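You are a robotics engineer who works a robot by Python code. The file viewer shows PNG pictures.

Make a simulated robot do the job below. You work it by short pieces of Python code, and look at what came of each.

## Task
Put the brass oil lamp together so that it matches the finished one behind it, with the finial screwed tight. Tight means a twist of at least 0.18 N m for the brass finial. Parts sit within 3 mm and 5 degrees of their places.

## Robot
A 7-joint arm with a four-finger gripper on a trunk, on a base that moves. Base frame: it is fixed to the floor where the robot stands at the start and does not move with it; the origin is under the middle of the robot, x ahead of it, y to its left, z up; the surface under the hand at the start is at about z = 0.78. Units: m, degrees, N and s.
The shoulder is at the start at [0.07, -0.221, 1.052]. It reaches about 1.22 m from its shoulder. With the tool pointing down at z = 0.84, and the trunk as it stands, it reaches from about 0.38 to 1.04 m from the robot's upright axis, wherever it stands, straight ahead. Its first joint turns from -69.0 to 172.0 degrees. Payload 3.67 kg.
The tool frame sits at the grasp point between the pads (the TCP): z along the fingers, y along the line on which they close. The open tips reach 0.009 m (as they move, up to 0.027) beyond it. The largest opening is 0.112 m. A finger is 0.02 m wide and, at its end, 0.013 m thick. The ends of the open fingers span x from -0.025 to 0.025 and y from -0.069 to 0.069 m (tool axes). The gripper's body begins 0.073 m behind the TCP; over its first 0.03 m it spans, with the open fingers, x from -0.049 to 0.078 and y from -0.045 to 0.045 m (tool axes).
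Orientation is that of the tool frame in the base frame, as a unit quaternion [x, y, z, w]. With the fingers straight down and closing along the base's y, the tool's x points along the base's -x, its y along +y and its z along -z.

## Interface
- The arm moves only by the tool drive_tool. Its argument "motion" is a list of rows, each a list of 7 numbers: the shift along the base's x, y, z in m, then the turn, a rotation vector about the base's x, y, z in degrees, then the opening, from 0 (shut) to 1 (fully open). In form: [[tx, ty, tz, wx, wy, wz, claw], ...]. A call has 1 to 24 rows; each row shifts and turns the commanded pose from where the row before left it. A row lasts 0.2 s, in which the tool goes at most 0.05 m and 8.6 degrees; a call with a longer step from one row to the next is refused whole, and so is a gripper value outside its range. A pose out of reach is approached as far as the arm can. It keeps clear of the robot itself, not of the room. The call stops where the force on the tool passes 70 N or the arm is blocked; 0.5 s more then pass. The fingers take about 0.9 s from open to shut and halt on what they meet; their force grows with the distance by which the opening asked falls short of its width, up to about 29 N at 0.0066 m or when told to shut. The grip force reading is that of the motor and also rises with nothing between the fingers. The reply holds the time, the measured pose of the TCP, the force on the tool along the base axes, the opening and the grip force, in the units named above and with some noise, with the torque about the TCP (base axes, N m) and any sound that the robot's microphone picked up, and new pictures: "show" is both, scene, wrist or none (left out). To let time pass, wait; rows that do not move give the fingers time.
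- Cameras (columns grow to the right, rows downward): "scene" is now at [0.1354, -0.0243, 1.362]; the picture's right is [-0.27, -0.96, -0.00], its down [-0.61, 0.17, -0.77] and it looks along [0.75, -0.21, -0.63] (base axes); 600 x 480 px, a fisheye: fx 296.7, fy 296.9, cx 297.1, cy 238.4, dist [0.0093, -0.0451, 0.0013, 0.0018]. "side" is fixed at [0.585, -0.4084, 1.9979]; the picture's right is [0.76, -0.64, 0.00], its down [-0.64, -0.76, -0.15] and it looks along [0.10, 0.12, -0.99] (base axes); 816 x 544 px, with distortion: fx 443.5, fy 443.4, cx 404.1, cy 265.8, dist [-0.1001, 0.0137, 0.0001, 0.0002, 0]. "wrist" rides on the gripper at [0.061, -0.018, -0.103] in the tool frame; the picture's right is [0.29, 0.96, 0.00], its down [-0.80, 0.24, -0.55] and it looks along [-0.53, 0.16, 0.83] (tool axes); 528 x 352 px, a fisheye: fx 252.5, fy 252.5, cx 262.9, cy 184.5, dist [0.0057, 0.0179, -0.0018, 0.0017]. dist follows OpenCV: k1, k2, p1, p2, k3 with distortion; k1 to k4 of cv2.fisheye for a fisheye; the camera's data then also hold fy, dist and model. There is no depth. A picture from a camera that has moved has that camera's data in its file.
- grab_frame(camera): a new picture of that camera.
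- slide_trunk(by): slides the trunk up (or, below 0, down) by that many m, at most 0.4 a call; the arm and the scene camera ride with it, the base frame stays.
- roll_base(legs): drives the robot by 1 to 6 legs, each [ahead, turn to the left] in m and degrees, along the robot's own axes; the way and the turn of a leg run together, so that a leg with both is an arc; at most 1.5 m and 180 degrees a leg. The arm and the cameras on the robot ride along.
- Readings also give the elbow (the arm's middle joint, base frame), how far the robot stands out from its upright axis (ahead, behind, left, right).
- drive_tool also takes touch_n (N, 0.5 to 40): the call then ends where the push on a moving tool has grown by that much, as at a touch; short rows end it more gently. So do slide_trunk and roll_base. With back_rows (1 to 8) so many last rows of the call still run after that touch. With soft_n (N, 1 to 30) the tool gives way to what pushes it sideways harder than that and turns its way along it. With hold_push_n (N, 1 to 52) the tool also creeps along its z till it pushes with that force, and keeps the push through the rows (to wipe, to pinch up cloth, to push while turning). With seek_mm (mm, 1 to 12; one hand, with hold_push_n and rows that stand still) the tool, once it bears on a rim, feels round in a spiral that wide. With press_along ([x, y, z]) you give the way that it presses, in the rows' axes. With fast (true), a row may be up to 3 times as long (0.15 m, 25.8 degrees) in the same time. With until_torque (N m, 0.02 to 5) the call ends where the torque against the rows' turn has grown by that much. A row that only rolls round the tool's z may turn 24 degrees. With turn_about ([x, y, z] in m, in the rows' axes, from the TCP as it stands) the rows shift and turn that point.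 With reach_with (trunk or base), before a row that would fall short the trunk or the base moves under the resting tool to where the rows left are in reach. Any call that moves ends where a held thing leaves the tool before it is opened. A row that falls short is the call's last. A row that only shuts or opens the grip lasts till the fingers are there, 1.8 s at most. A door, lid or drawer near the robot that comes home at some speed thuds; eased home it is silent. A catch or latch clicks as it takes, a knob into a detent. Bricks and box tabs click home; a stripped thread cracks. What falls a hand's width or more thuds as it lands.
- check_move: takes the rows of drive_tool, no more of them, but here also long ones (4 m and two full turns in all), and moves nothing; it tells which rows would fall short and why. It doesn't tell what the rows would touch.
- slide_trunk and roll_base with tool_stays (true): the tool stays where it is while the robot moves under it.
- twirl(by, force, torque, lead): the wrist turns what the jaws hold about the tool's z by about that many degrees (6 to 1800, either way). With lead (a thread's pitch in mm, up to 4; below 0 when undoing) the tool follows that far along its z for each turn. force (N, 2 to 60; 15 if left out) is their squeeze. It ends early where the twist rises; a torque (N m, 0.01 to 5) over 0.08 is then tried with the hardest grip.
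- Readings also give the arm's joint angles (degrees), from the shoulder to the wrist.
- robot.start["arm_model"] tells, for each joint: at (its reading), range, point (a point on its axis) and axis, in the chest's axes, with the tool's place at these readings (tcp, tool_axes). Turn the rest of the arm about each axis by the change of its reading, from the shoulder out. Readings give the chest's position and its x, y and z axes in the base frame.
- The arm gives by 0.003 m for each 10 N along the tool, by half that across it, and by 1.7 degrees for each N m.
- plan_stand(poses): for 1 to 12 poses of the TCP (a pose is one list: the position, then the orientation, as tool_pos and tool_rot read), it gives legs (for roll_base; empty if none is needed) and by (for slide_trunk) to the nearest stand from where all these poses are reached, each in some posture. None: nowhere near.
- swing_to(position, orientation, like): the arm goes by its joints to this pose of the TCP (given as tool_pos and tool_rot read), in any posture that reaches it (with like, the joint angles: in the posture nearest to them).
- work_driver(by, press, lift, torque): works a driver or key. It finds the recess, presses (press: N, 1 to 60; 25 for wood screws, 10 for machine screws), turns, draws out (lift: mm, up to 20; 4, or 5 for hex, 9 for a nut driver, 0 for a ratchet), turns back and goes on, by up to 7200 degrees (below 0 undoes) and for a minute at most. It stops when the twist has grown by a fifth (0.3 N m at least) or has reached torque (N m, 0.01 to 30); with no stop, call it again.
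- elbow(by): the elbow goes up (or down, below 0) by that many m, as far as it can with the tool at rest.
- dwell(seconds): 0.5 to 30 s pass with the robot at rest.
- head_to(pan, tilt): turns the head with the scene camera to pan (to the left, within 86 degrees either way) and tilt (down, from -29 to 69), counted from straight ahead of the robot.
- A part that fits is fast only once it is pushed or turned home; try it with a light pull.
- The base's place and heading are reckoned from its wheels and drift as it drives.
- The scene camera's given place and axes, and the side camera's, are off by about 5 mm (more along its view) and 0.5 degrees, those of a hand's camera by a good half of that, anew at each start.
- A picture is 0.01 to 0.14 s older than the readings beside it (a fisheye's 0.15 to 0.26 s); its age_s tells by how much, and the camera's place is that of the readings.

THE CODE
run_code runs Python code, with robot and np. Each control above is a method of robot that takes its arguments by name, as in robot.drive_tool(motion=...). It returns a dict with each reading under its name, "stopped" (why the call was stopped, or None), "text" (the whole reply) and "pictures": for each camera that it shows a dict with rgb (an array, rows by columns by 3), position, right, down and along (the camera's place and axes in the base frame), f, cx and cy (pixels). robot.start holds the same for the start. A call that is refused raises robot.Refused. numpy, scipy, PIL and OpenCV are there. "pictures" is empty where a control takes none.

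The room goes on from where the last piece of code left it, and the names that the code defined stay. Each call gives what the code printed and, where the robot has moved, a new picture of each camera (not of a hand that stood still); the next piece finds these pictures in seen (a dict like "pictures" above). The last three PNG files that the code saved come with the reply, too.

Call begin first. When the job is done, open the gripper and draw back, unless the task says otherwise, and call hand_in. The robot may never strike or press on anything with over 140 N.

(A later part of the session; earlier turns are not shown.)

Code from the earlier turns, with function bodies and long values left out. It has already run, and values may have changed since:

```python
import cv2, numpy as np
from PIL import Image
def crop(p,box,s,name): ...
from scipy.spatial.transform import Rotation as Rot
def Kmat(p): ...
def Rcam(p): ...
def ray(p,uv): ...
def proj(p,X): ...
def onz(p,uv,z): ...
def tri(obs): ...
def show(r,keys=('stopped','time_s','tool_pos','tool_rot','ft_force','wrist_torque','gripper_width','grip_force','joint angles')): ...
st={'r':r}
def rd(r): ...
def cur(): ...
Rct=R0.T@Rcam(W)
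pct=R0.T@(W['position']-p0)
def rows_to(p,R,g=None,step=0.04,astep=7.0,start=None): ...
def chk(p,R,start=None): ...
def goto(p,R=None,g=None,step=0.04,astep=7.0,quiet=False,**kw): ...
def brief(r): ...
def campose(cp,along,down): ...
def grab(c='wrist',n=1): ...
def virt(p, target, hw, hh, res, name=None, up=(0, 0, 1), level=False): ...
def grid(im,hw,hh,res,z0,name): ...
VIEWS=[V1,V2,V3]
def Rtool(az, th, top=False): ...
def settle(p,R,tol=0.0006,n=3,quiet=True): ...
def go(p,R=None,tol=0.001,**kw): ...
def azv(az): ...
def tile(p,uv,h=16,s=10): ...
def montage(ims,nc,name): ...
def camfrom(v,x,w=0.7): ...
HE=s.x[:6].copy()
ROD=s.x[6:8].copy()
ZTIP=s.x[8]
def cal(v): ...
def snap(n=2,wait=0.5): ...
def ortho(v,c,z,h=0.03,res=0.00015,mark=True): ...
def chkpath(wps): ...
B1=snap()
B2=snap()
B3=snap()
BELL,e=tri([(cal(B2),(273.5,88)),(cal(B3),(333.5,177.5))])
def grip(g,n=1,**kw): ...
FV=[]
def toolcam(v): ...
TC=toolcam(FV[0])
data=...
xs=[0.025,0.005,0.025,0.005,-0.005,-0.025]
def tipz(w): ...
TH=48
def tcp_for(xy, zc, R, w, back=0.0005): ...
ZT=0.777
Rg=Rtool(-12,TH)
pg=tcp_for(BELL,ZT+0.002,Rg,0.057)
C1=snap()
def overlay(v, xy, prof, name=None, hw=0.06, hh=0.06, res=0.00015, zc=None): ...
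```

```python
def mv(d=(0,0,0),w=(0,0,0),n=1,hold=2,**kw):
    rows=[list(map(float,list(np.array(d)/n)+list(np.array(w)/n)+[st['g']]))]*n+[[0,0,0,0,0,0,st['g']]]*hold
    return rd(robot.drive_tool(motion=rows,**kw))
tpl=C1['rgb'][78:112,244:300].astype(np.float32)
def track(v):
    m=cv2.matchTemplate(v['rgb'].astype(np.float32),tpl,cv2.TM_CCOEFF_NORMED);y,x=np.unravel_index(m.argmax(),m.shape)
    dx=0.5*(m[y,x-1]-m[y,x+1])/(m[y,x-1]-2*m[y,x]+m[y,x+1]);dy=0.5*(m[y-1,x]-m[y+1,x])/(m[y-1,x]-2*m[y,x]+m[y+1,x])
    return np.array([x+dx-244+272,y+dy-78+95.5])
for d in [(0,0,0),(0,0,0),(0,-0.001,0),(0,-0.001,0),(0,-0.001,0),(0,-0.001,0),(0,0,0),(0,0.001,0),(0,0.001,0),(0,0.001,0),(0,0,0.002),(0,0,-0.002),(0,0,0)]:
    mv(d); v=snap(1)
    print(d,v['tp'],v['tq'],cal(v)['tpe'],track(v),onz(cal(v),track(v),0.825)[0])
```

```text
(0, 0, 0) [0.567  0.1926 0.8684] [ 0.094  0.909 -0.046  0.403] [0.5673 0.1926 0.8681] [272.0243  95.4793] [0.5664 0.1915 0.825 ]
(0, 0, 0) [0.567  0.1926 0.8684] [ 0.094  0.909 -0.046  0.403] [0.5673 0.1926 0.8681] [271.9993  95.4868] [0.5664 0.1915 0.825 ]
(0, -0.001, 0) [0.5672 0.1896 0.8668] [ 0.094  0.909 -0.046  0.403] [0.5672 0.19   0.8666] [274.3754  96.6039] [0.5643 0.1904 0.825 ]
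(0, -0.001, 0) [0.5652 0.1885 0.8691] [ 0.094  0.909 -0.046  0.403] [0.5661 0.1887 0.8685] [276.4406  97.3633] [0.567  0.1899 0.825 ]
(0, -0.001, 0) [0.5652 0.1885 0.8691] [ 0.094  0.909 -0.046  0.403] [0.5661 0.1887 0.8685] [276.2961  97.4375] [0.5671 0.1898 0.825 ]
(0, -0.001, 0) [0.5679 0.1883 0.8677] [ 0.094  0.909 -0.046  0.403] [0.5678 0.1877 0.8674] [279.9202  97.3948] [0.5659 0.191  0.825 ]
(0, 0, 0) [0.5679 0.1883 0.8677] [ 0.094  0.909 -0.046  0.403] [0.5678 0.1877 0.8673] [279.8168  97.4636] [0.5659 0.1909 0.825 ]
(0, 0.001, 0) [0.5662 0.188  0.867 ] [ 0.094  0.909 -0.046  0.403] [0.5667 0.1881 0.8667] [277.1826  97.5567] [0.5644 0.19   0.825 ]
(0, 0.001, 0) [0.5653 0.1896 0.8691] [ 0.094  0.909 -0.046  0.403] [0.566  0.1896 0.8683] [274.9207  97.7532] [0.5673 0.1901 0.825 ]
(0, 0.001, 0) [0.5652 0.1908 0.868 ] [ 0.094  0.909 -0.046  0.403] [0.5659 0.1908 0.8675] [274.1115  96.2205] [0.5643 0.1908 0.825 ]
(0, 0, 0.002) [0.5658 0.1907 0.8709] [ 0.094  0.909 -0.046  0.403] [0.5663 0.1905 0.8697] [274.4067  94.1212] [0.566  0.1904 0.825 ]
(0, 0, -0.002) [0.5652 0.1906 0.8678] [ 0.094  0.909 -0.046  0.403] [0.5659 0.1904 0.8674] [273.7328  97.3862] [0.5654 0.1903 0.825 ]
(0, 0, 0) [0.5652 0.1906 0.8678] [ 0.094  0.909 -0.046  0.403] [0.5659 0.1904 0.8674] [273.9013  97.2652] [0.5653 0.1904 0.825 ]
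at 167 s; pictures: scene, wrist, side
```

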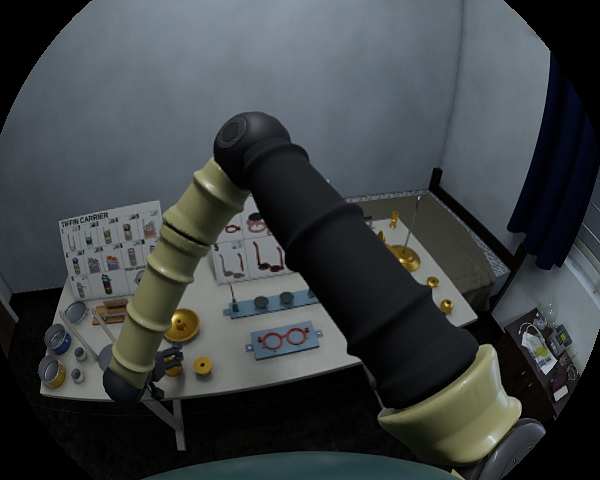

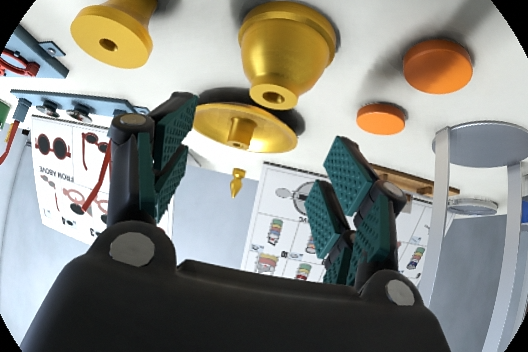

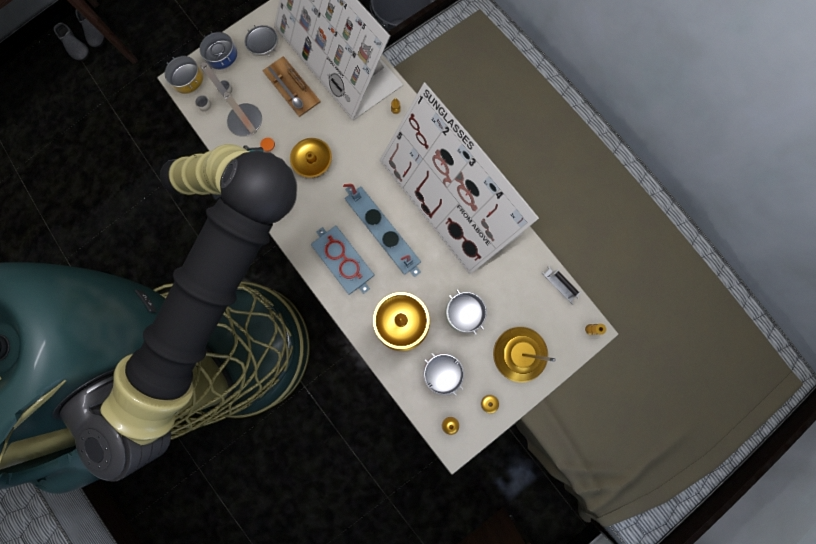

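```python
KF={'p':np.array([0.5662,0.1905,0.868]),'R':Rot.from_quat(st['r']['tool_rot']),'P':0.3**2,'last':np.array(st['r']['tool_pos'])}
def kf_update(r,rows=None,reset=False):
    m=np.array(r['tool_pos']);Rm=Rot.from_quat(r['tool_rot'])
    if rows is not None and not reset:
        a=np.array(rows);KF['p']=KF['p']+a[:,:3].sum(0)
        for w in a[:,3:6]: KF['R']=Rot.from_rotvec(np.radians(w))*KF['R']
        L=np.linalg.norm(a[:,:3],axis=1).sum()+0.003*np.linalg.norm(a[:,3:6],axis=1).sum()
        KF['P']+=min(0.1**2+(3*L)**2,0.6**2) if L>0 else 0
    if reset or np.linalg.norm(m-KF['p'])>0.005 or (Rm*KF['R'].inv()).magnitude()>0.03:
        KF.update(p=m,R=Rm,P=0.8**2,last=m); return
    if np.linalg.norm(m-KF['last'])>0.0004:
        k=KF['P']/(KF['P']+0.8**2); KF['p']=KF['p']+k*(m-KF['p']); KF['P']*=(1-k); KF['last']=m
        KF['R']=Rot.from_rotvec(0.6*(Rm*KF['R'].inv()).as_rotvec())*KF['R']
def cur(): return KF['p'].copy(),KF['R']
def drive(rows,**kw):
    r=rd(robot.drive_tool(motion=rows,**kw))
    r['early']=bool(r['stopped']) or ('short' in r['text'])
    kf_update(r,rows,reset=r['early'])
    return r
def Z(): return [0,0,0,0,0,0,float(st['g'])]
def mv(d=(0,0,0),w=(0,0,0),n=1,hold=2,**kw):
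    return drive([list(map(float,list(np.array(d)/n)+list(np.array(w)/n)+[st['g']]))]*n+[Z()]*hold,**kw)
def grip(g,n=1,**kw):
    st['g']=g; return drive([Z()]*n,**kw)
def goto(p,R=None,g=None,step=0.04,astep=7.0,quiet=False,hold=2,**kw):
    rows=rows_to(p,R,g,step,astep)
    if g is not None: st['g']=g
    rows=rows+[Z()]*hold
    for i in range(0,len(rows),24):
        rr=rows[i:i+24]
        if i+24<len(rows) and len(rr)==24:
            r=rd(robot.drive_tool(motion=rr,**kw)); r['early']=bool(r['stopped']) or ('short' in r['text']); kf_update(r,rr,reset=r['early'])
        else: r=drive(rr,**kw)
        if r['early']:
            print('!!',r['text']); raise RuntimeError('move ended early')
    if not quiet: brief(r)
    return r
def go(p,R=None,tol=0.0007,**kw):
    p=np.array(p,float)
    if R is None: R=cur()[1]
    goto(p,R,quiet=True,**kw)
    for i in range(2):
        if np.linalg.norm(cur()[0]-p)<tol and (R*cur()[1].inv()).magnitude()<np.radians(0.3): break
        goto(p,R,quiet=True)
    brief(st['r']); return st['r']
def brief(r):
    print('est',KF['p'],'pos',r['tool_pos'],'F',r['ft_force'],'T',r['wrist_torque'],'w',r['gripper_width'],'gf',r['grip_force'],'q',r['joint angles'],'stop',r['stopped'])
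def snap(n=2,wait=0.5):
    r=rd(robot.dwell(seconds=wait)); v=grab('wrist',n)
    v.update(q=r['joint angles'],w=r['gripper_width'],tp=np.array(r['tool_pos']),tq=np.array(r['tool_rot']),kp=KF['p'].copy(),F=np.array(r['ft_force'])); VIEWS.append(v); return v
def cal(v):
    o=camfrom(v,HE)
    if 'kp' in v:
        tp=0.8*v['kp']+0.2*(v['position']-o['Rt']@pct)
        o['position']=tp+o['Rt']@(pct+HE[:3]); o['tpe']=tp
    return o
BELL=np.array([0.5657,0.1905,0.825])
pg=tcp_for(BELL,ZT+0.002,Rg,0.058)
go(pg+[0,0,0.03],Rg); go(pg+[0,0,0.006],Rg)
C2=snap()
overlay(C2,BELL,[(0.006,BELL[2]),(0.0125,BELL[2]),(0.0295,ZT),(0.0295,ZT+0.011)],'a.png');
```

```text
est [0.5661 0.1904 0.8427] pos [0.5659, 0.1904, 0.8425] F [-0.1, -0.4, 0.2] T [0.01, -0.01, -0.01] w 0.0761 gf 0.0 q [104.3, -10.2, 53.5, 115.4, -125.6, -87.1, 147.3] stop None
est [0.566  0.1904 0.819 ] pos [0.5654, 0.1905, 0.8206] F [-0.1, 0.0, -0.6] T [0.02, 0.02, 0.03] w 0.0761 gf 0.0 q [102.6, -11.3, 51.7, 114.1, -126.9, -86.7, 148.4] stop None
at 170 s; pictures: scene, wrist, side, a.png
```

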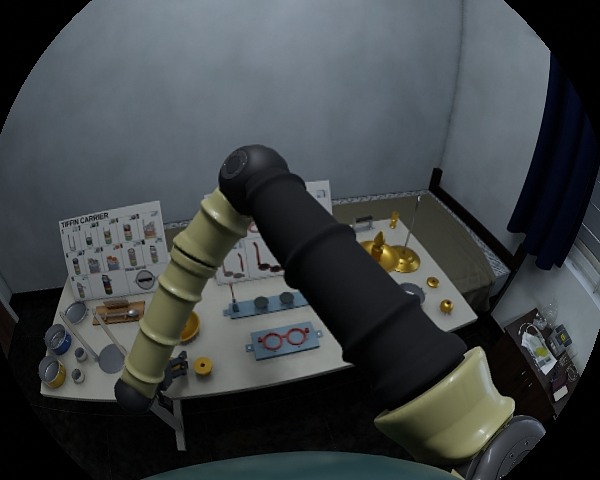

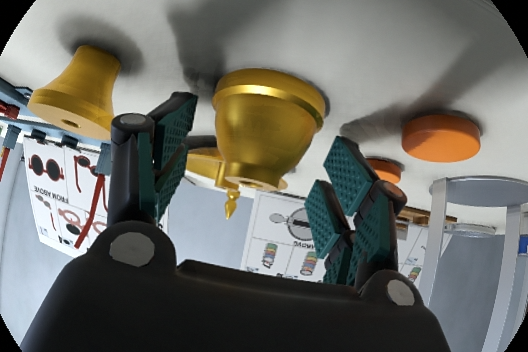

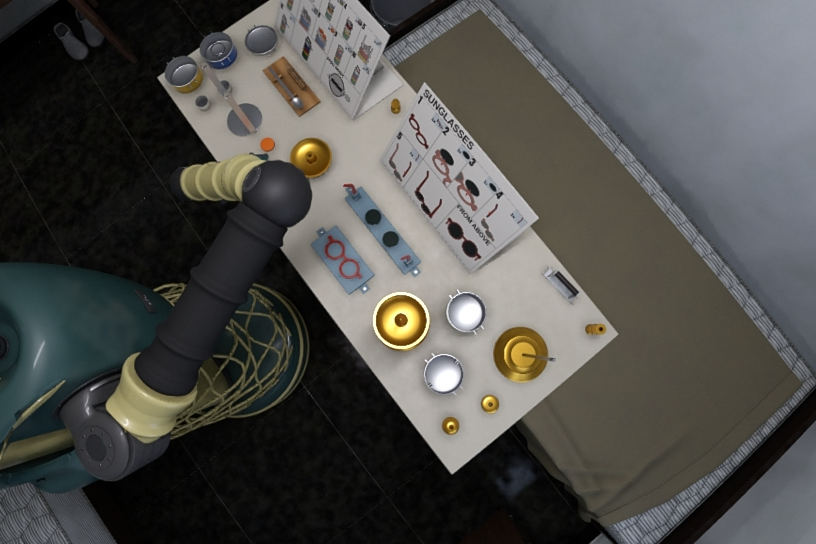

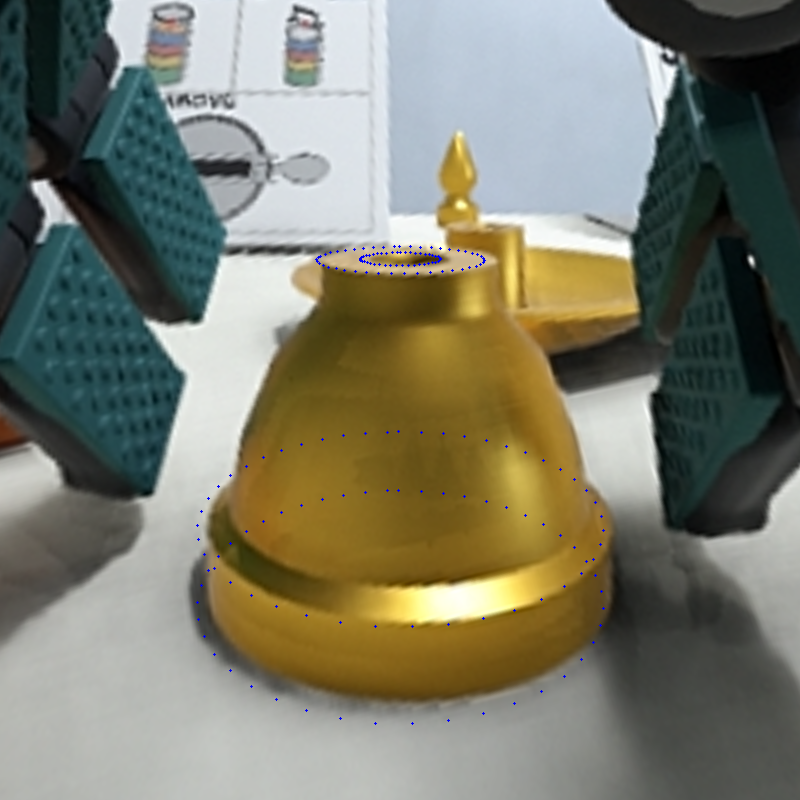

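```python
yv=Rg.apply([0,1,0])
mv(-0.0013*yv)
grip(0.6,2)
p_before=cur()[0]
r=drive([[0,0,-0.001,0,0,0,st['g']]]*14,touch_n=2.5)
print(r['text'])
r=rd(robot.dwell(seconds=0.5));print(r['ft_force'],r['tool_pos'])
print('corner',np.array(r['tool_pos'])+Rg.apply([0.025,0,tipz(r['gripper_width'])]))
```

```text
time_s: 172.9
tool_pos: [0.564, 0.1885, 0.8149]
tool_rot: [0.095, 0.909, -0.041, 0.404]
ft_force: [-0.6, 0.1, 0.2]
wrist_torque: [-0.03, -0.02, -0.01]
gripper_width: 0.0671
grip_force: 0.3
joint angles: [102.2, -11.0, 51.6, 114.2, -127.3, -86.8, 148.4]
elbow: [0.5702, -0.0945, 1.2852]
joints allow a turn about the tool's z of: [60.0, -330.0]
trunk travel left (down, up): [-0.65, 0.19]
robot x, y, heading: [0.0007, 0.0016, 0.1]
stands out: [0.659, 0.28, 0.3, 0.3]
chest position: [0.0004, 0.0002, 1.2027]
chest axes: [[1.0, 0.0001, -0.0001], [-0.0001, 1.0, 0.0001], [0.0001, -0.0001, 1.0]]
head pan, tilt: [-17.2, 38.8]
stopped in row 6: the force on the tool changed by as much as was asked; the commanded pose now lies on the row's line, as far along as the tool got
[0.3, -0.1, 1.6] [0.564, 0.1885, 0.8149]
corner [0.5627 0.1888 0.7825]
at 173 s; pictures: scene, wrist, side
```

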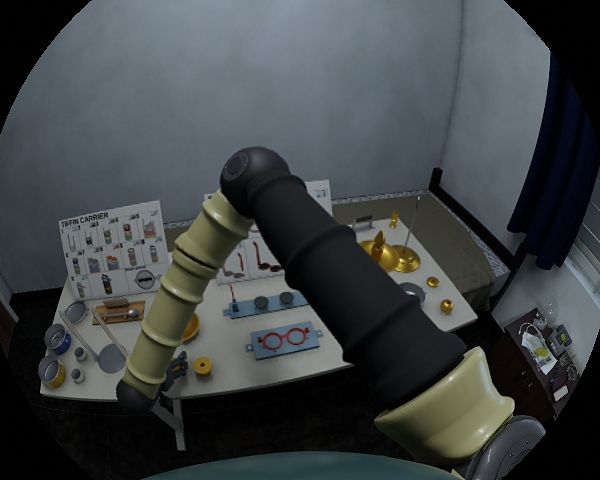

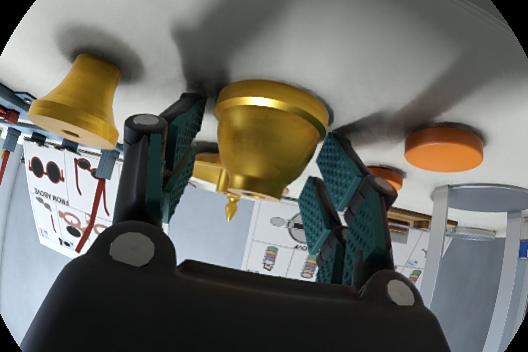

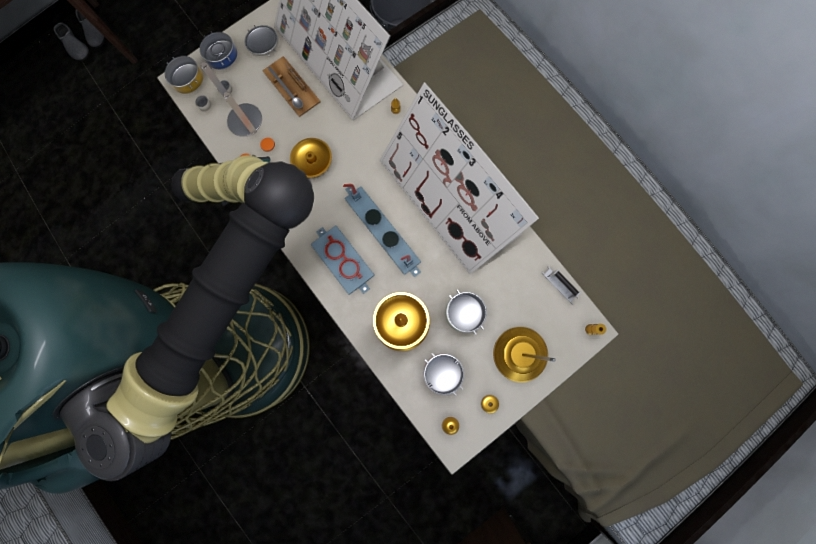

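```python
KF['p']=np.array([0.5652,0.1889,0.8145]);KF['P']=0.5**2
ZT=0.781
mv((0.0004,0,0.0024))
C3=snap(); brief(st['r'])
r=grip(0.54,2); brief(r)
r=grip(0.3,3); brief(r)
C4=snap(); brief(st['r'])
montage([overlay(v,BELL,[(0.006,BELL[2]),(0.0125,BELL[2]),(0.029,ZT),(0.029,ZT+0.008)],hw=0.045,hh=0.045) for v in (C3,C4)],2,'a.png')
```

```text
est [0.5656 0.1891 0.8171] pos [0.5657, 0.1894, 0.8177] F [-0.5, 0.0, 0.1] T [-0.02, -0.01, -0.02] w 0.0671 gf 0.2 q [102.3, -10.9, 51.7, 114.4, -127.2, -86.8, 148.4] stop None
est [0.5656 0.1891 0.8171] pos [0.5658, 0.1894, 0.8175] F [0.6, -0.8, 0.5] T [0.03, -0.01, -0.01] w 0.0598 gf 0.1 q [102.3, -10.9, 51.7, 114.4, -127.2, -86.8, 148.4] stop None
est [0.5656 0.1891 0.8171] pos [0.5658, 0.1894, 0.8175] F [1.3, 1.1, 0.6] T [0.03, -0.02, 0.0] w 0.0572 gf 29.0 q [102.3, -10.9, 51.7, 114.4, -127.2, -86.8, 148.4] stop None
est [0.5656 0.1891 0.8171] pos [0.5658, 0.1894, 0.8175] F [0.1, 1.4, 1.1] T [0.1, -0.05, 0.05] w 0.0572 gf 29.3 q [102.3, -10.9, 51.7, 114.4, -127.2, -86.8, 148.4] stop None
at 177 s; pictures: scene, wrist, side, a.png
```

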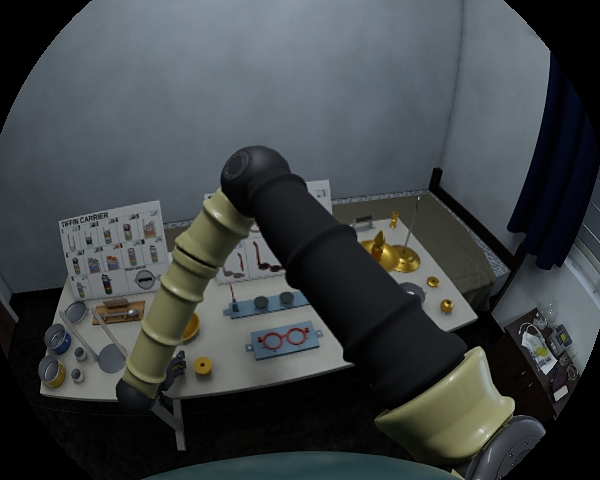

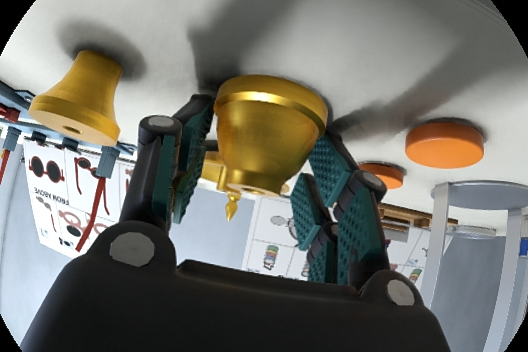

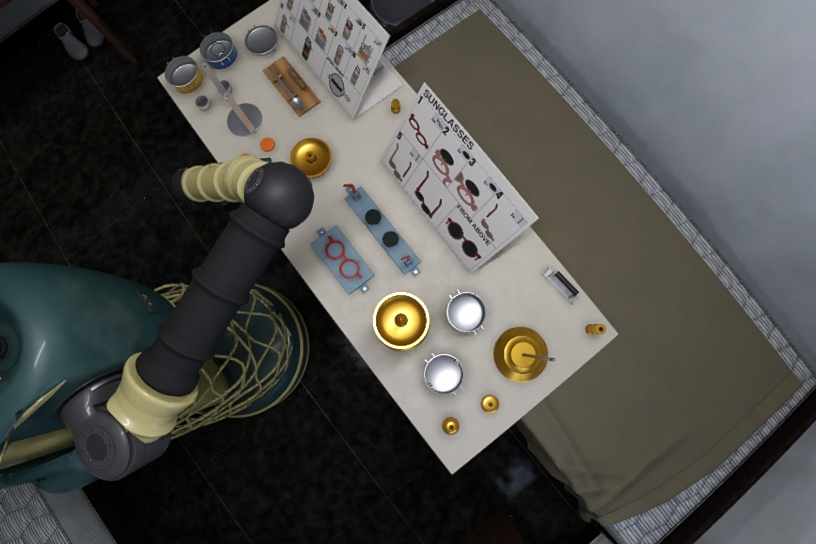

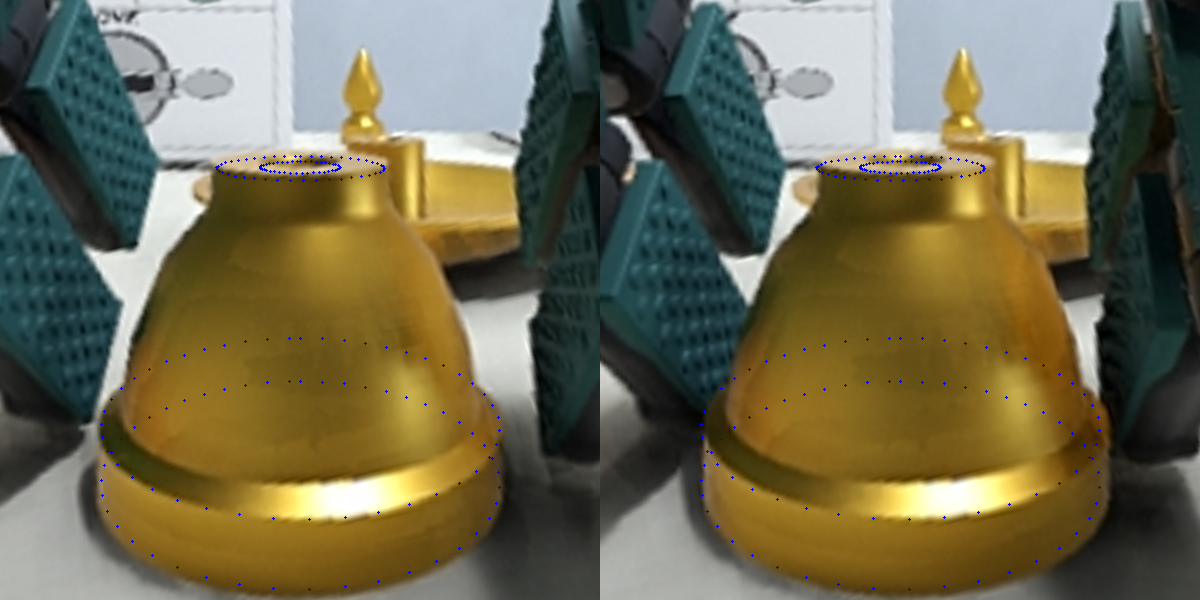

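```python
def held(xy,z,v):
    c=cal(v); Rt=c['Rt']; return dict(p=Rt.T@(np.r_[xy[:2],z]-c['tpe']),ax=Rt.T@np.array([0,0,1.]))
H=held(BELL+np.r_[-0.0007*yv],ZT,C4); print(H)
mv((0,0,0.01),n=5); C5=snap(); brief(st['r'])
mv((0,0,0.04),n=5); C6=snap(); brief(st['r'])
def heldview(v,H,prof,**kw):
    c=cal(v); X=c['tpe']+c['Rt']@H['p']
    return overlay(c,X,[(a,X[2]+b) for a,b in prof],**kw)
PB=[(0.006,0.0448),(0.013,0.0448),(0.0293,0),(0.0293,0.008)]
montage([heldview(v,H,PB,hw=0.045,hh=0.045) for v in (C4,C6)],2,'a.png')
```

```text
{'p': array([0.027 , 0.0003, 0.0237]), 'ax': array([-0.7436,  0.0025, -0.6687])}
est [0.5656 0.1891 0.827 ] pos [0.5655, 0.1895, 0.8263] F [0.0, 0.4, -3.4] T [-0.03, 0.03, 0.03] w 0.0572 gf 29.0 q [103.2, -10.7, 52.3, 114.9, -126.6, -86.9, 148.1] stop None
est [0.5659 0.1894 0.8669] pos [0.5673, 0.1899, 0.8663] F [-0.6, -0.4, -3.5] T [0.01, -0.01, -0.01] w 0.0572 gf 28.4 q [106.3, -9.2, 55.3, 116.7, -123.9, -87.4, 146.3] stop None
at 181 s; pictures: scene, wrist, side, a.png
```

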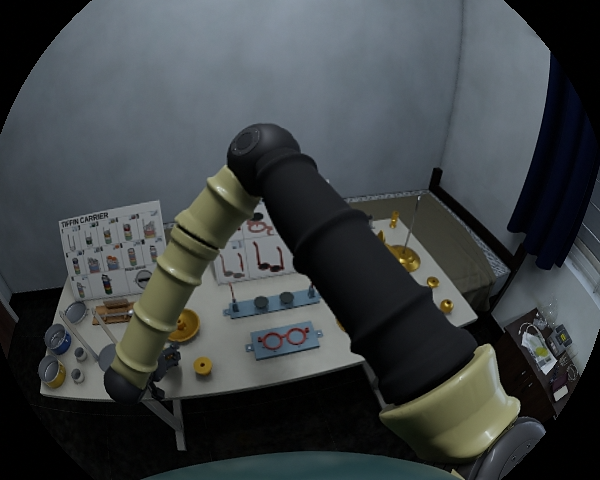

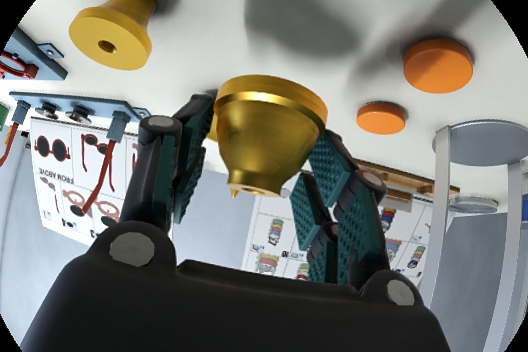

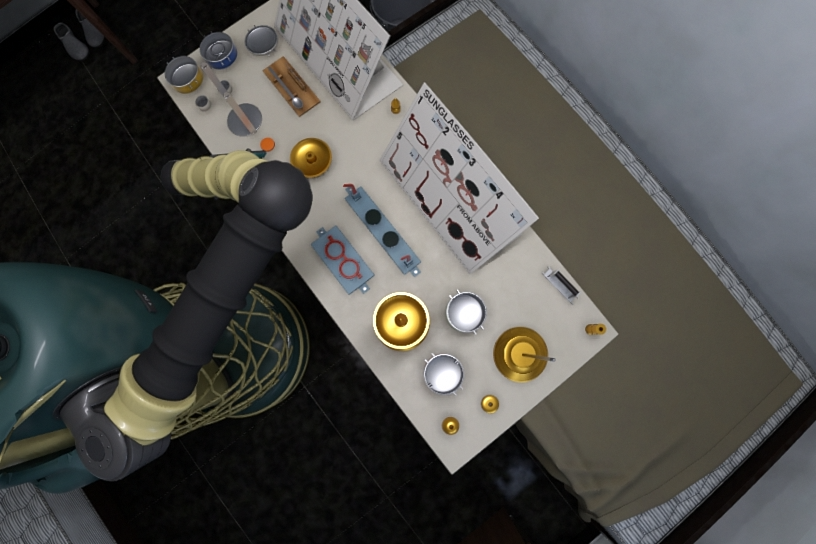

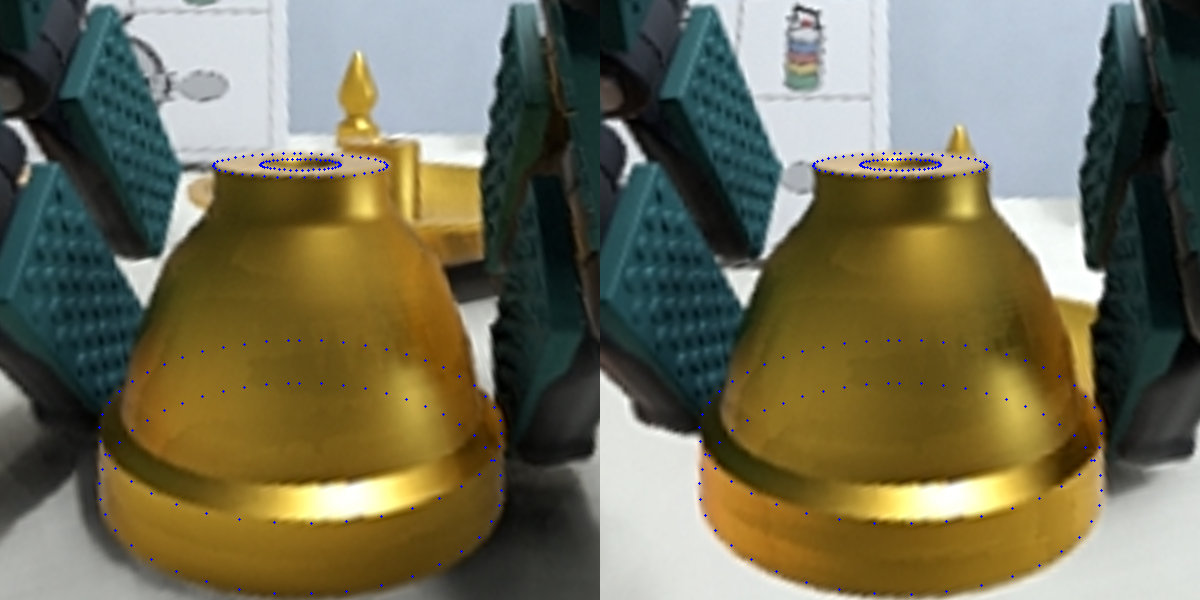

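```python
goto([0.60,0.17,1.05],Rg,step=0.02)
goto([0.72,0.08,1.21],Rtool(0,TH),step=0.02,astep=3)
goto([0.76,-0.25,1.21],Rtool(0,TH),step=0.02,astep=3)
goto([0.77,-0.55,1.21],Rtool(10,TH),step=0.02,astep=3)
Rr=Rtool(15,TH)
def above(H,R,zb,xy=None):
    xy=ROD if xy is None else xy
    return np.r_[xy[:2],zb]-R.apply(H['p'])
go(above(H,Rr,ZTIP+0.03),Rr,step=0.015,astep=3)
D1=snap()
def rodview(v,H,prof,name=None,res=0.00015,hh=0.075,hw=0.045):
    c=cal(v); X=c['tpe']+c['Rt']@H['p']
    a=overlay(c,X,[(a,X[2]+b) for a,b in prof],zc=X[2]-0.015,hw=hw,hh=hh,res=res)
    b=overlay(c,ROD,[(0.0035,ZTIP),(0.004,ZTIP-0.017),(0.004,ZTIP-0.04)],zc=X[2]-0.015,hw=hw,hh=hh,res=res)
    if name: montage([a,b],2,name)
    print('held bottom',X,'axis',c['Rt']@H['ax'],'rod',ROD)
rodview(D1,H,PB,'a.png')
```

```text
est [0.6    0.1696 1.0494] pos [0.6001, 0.1691, 1.0486] F [0.2, -0.1, -3.6] T [-0.01, 0.02, 0.03] w 0.0572 gf 28.6 q [119.6, 0.9, 66.4, 120.2, -112.5, -86.8, 133.2] stop None
est [0.72   0.0804 1.2101] pos [0.7199, 0.0808, 1.2103] F [-0.4, 0.7, -3.2] T [-0.01, 0.0, -0.03] w 0.0572 gf 28.5 q [128.2, 20.3, 68.5, 116.0, -110.1, -72.7, 100.6] stop None
est [ 0.7599 -0.2485  1.2096] pos [0.7598, -0.2471, 1.2093] F [-0.8, 0.2, -3.1] T [0.01, 0.0, 0.01] w 0.0572 gf 28.5 q [133.5, 55.8, 57.7, 122.3, -113.7, -61.9, 73.3] stop None
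est [ 0.7704 -0.5487  1.2102] pos [0.7708, -0.5474, 1.2103] F [-0.2, 0.2, -3.2] T [0.01, -0.02, -0.01] w 0.0572 gf 28.9 q [138.3, 80.8, 54.5, 105.6, -92.3, -53.7, 16.7] stop None
est [ 0.7892 -0.6508  1.1269] pos [0.7892, -0.6495, 1.1276] F [0.1, 0.7, -3.3] T [0.01, 0.0, -0.04] w 0.0572 gf 28.7 q [133.6, 82.8, 50.9, 95.8, -81.4, -46.0, -5.3] stop None
held bottom [ 0.789  -0.6499  1.0911] axis [-0.0033  0.0034  1.    ] rod [ 0.7887 -0.652 ]
at 202 s; pictures: scene, wrist, side, a.png
```

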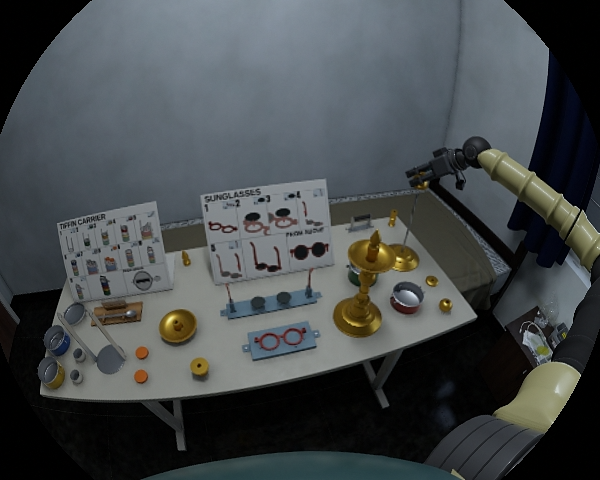

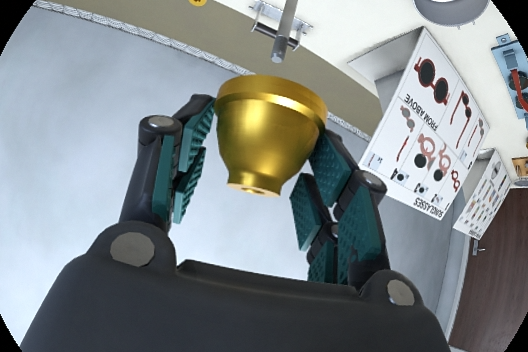

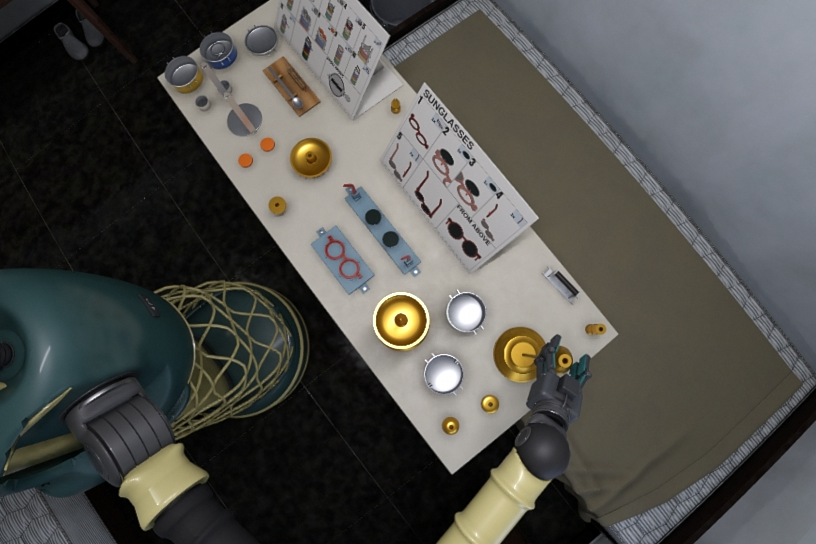

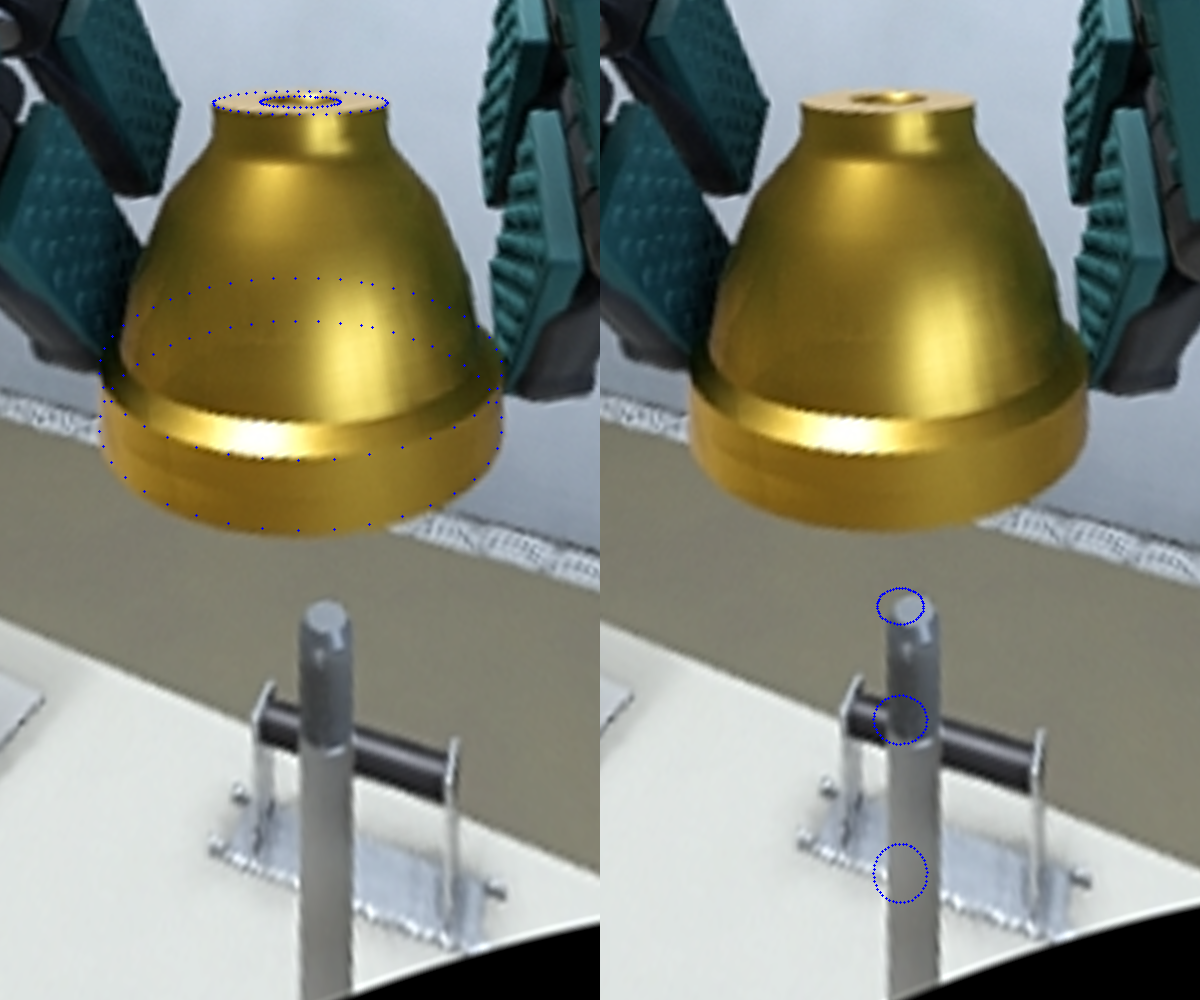

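```python
print(st['r']['text'])
def tipview(v,H,name=None,h=0.02,res=0.00008):
    c=cal(v); X=c['tpe']+c['Rt']@H['p']; ax=c['Rt']@H['ax']
    cc=dict(c); cc.pop('tp')
    im=ortho(cc,X,ZTIP,h=h,res=res,mark=(0.003,0.006))
    st['tv']=(X,h,res)
    if name: Image.fromarray(im).save(name)
    return im
def tipoff(u,v_):
    X,h,res=st['tv']; return np.array([h-v_*res,h-u*res,0])
im0=tipview(D1,H)
mv((0.0003,-0.0039,0),n=2)
D2=snap(); brief(st['r'])
montage([im0,tipview(D2,H)],2,'b.png')
rodview(D2,H,PB,'a.png')
```

```text
time_s: 201.9
tool_pos: [0.7894, -0.6483, 1.1278]
tool_rot: [-0.121, 0.905, 0.054, 0.404]
ft_force: [0.4, -1.2, -2.9]
mean force: [-0.26, -0.06, -2.65]
wrist_torque: [0.02, 0.0, 0.01]
gripper_width: 0.0572
grip_force: 28.7
joint angles: [133.6, 82.9, 50.9, 95.7, -81.3, -46.0, -5.5]
elbow: [0.1541, -0.7316, 1.2484]
trunk travel left (down, up): [-0.65, 0.19]
robot x, y, heading: [0.0007, 0.0016, 0.1]
stands out: [0.834, 0.28, 0.3, 0.82]
chest position: [0.0002, -0.0133, 1.2026]
chest axes: [[1.0, 0.0001, -0.0004], [0.0, 0.9999, 0.0112], [0.0004, -0.0112, 0.9999]]
head pan, tilt: [-17.2, 38.8]
est [ 0.7896 -0.6539  1.1262] pos [0.7897, -0.6524, 1.1249] F [-0.3, -0.2, -2.6] T [-0.01, 0.03, 0.03] w 0.0572 gf 29.4 q [133.6, 83.0, 50.8, 95.3, -80.8, -45.9, -6.2] stop None
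held bottom [ 0.7892 -0.6533  1.09  ] axis [-0.0034  0.0017  1.    ] rod [ 0.7887 -0.652 ]
at 203 s; pictures: scene, wrist, side, b.png, a.png
```

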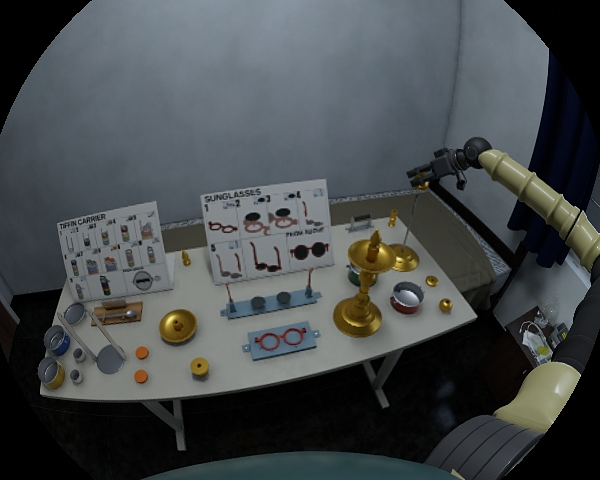

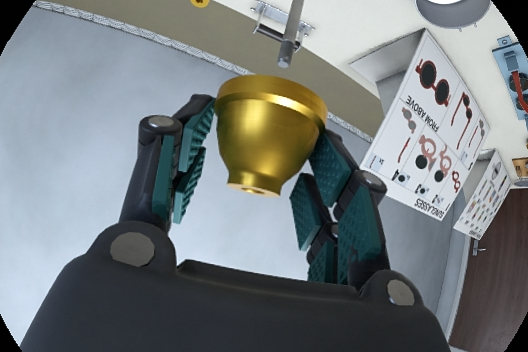

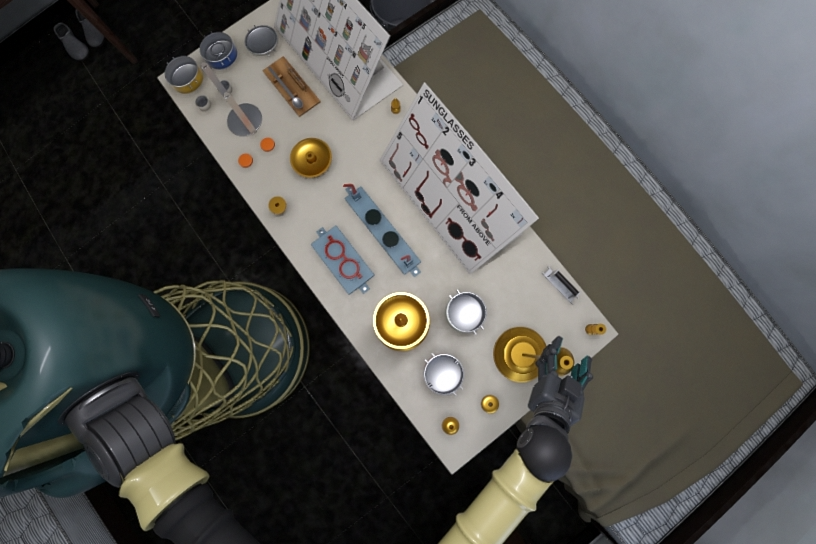

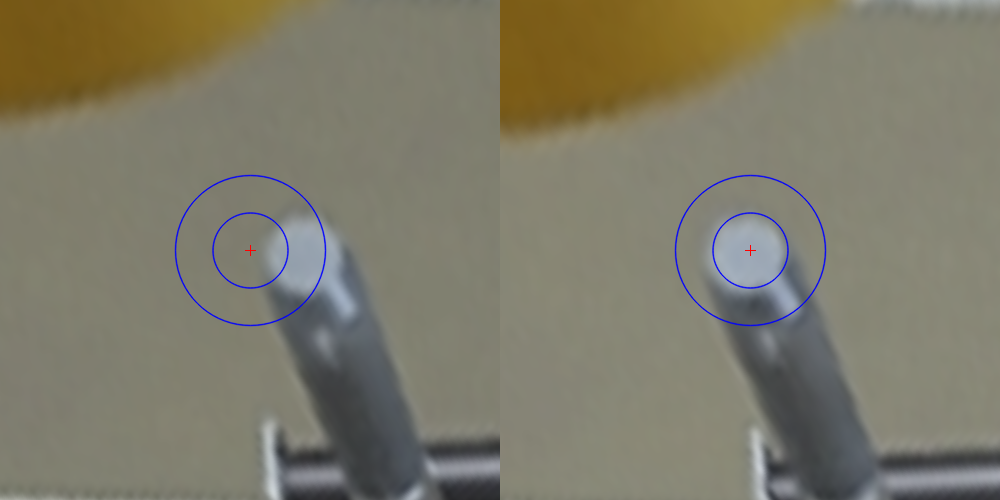

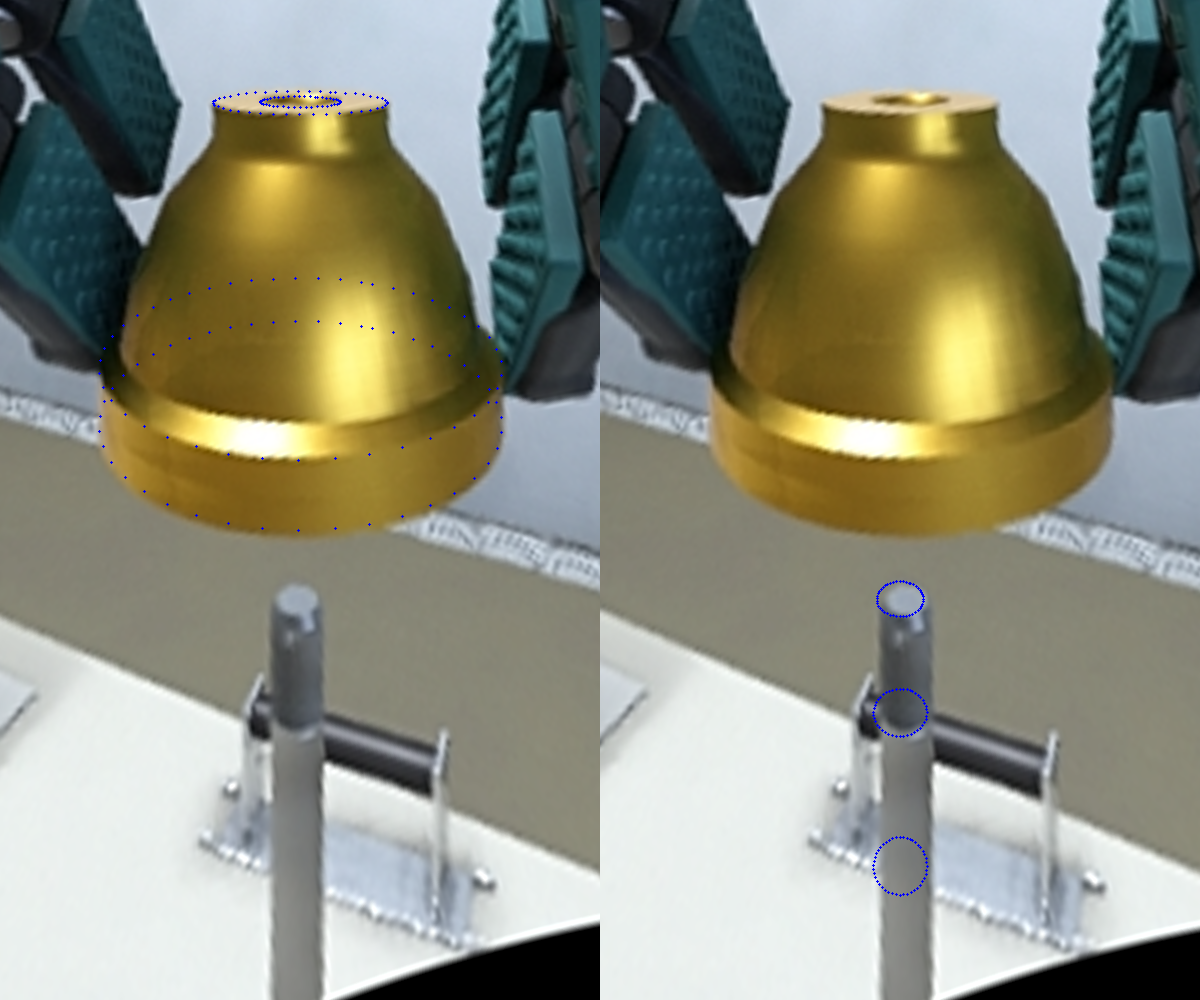

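```python
mv((0,0,0.03),n=3)
def body(r): print('elbow',r['elbow'],'chest',r['chest position'],r['chest axes'][2],'base',r['robot x, y, heading'])
for i in range(2):
    r=rd(robot.elbow(by=0.12)); kf_update(r,None); brief(r); body(r)
print(r['text'])
```

```text
est [ 0.7895 -0.6534  1.1564] pos [0.7897, -0.6511, 1.158] F [-0.3, 0.1, -2.6] T [0.01, 0.03, 0.04] w 0.0572 gf 28.6 q [165.0, 69.2, 7.6, 94.3, -60.2, -33.6, -14.7] stop None
elbow [0.1545, -0.7048, 1.3773] chest [0.0015, -0.0095, 1.2034] [0.0005, -0.0073, 1.0] base [0.0007, 0.0016, 0.1]
est [ 0.7896 -0.6527  1.1566] pos [0.7902, -0.6493, 1.1574] F [-0.9, -0.1, -2.9] T [-0.01, 0.02, -0.04] w 0.0572 gf 28.3 q [164.2, 52.8, -9.4, 93.5, -15.1, -22.4, -47.5] stop None
elbow [0.1888, -0.6408, 1.4924] chest [0.0001, 0.0004, 1.2018] [0.0005, 0.0006, 1.0] base [0.0007, 0.0016, 0.1]
time_s: 209.2
tool_pos: [0.7902, -0.6493, 1.1574]
tool_rot: [-0.122, 0.906, 0.05, 0.402]
ft_force: [-0.9, -0.1, -2.9]
wrist_torque: [-0.01, 0.02, -0.04]
gripper_width: 0.0572
grip_force: 28.3
joint angles: [164.2, 52.8, -9.4, 93.5, -15.1, -22.4, -47.5]
elbow: [0.1888, -0.6408, 1.4924]
trunk travel left (down, up): [-0.65, 0.19]
robot x, y, heading: [0.0007, 0.0016, 0.1]
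stands out: [0.835, 0.28, 0.3, 0.755]
chest position: [0.0001, 0.0004, 1.2018]
chest axes: [[1.0, 0.0, -0.0005], [0.0, 1.0, -0.0006], [0.0005, 0.0006, 1.0]]
head pan, tilt: [-17.2, 38.8]
at 209 s; pictures: scene, wrist, side
```

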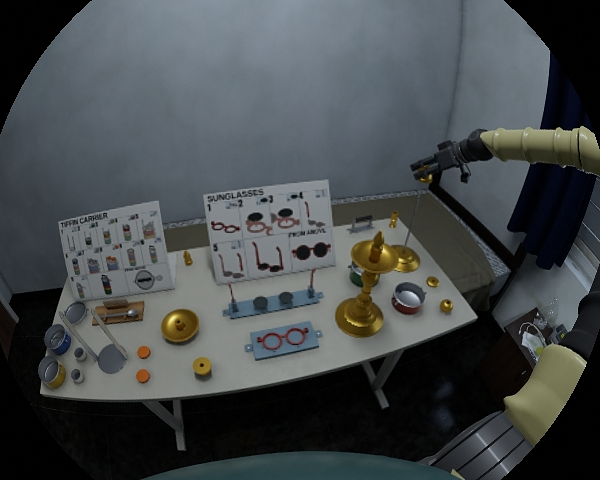

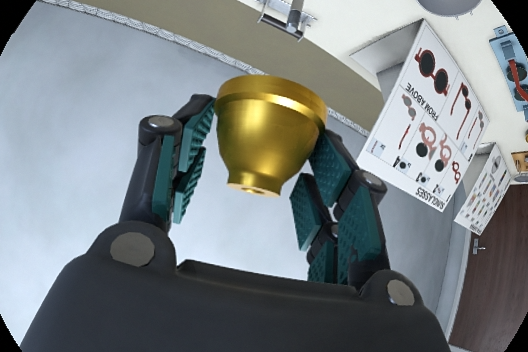

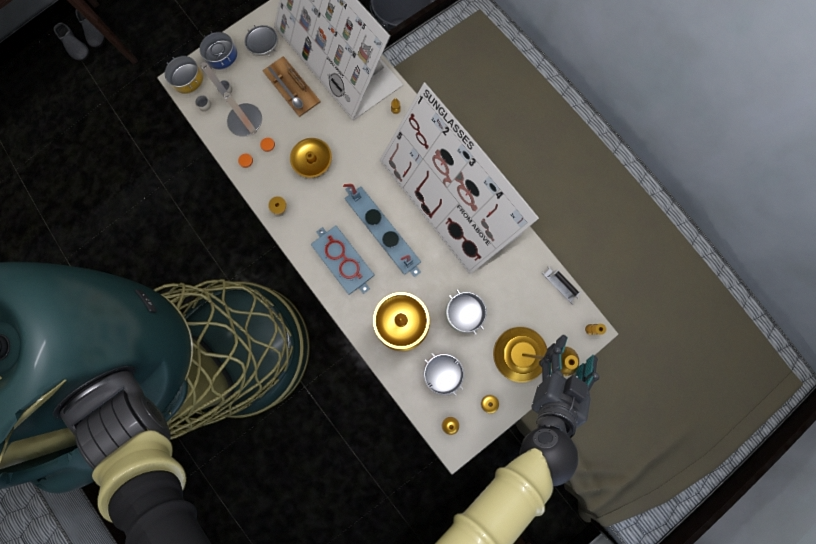

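```python
r=rd(robot.elbow(by=0.09)); kf_update(r,None,reset=True); brief(r); body(r)
go(above(H,Rr,ZTIP+0.045),Rr,step=0.01,astep=3); body(st['r'])
go(above(H,Rr,ZTIP+0.028),Rr,step=0.01,astep=3); body(st['r'])
D3=snap(); tipview(D3,H,'b.png'); rodview(D3,H,PB,'a.png')
```

```text
est [ 0.7881 -0.6535  1.1544] pos [0.7881, -0.6535, 1.1544] F [-0.3, 0.0, -3.1] T [0.02, 0.0, 0.02] w 0.0572 gf 28.8 q [156.6, 34.5, -24.0, 93.4, 46.5, -28.6, -95.1] stop None
elbow [0.2692, -0.5299, 1.5733] chest [-0.0001, -0.0021, 1.2035] [0.0002, -0.0019, 1.0] base [0.0007, 0.0016, 0.1]
est [ 0.7894 -0.6521  1.1415] pos [0.79, -0.6517, 1.1423] F [0.4, 0.3, -2.6] T [-0.01, 0.0, -0.01] w 0.0572 gf 28.6 q [156.1, 35.6, -23.3, 93.9, 47.8, -27.5, -97.2] stop None
elbow [0.2706, -0.5343, 1.5685] chest [0.0008, -0.0011, 1.2021] [0.0006, -0.0008, 1.0] base [0.0007, 0.0016, 0.1]
est [ 0.789  -0.6522  1.1244] pos [0.7887, -0.652, 1.1252] F [0.2, -0.2, -3.2] T [-0.01, -0.03, -0.01] w 0.0572 gf 28.5 q [155.1, 36.7, -22.6, 93.9, 47.6, -26.7, -97.7] stop None
elbow [0.2737, -0.5438, 1.5582] chest [0.0007, -0.0013, 1.2021] [0.0005, -0.001, 1.0] base [0.0007, 0.0016, 0.1]
held bottom [ 0.7887 -0.6516  1.088 ] axis [0.0021 0.001  1.    ] rod [ 0.7887 -0.652 ]
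at 216 s; pictures: scene, wrist, side, b.png, a.png
```

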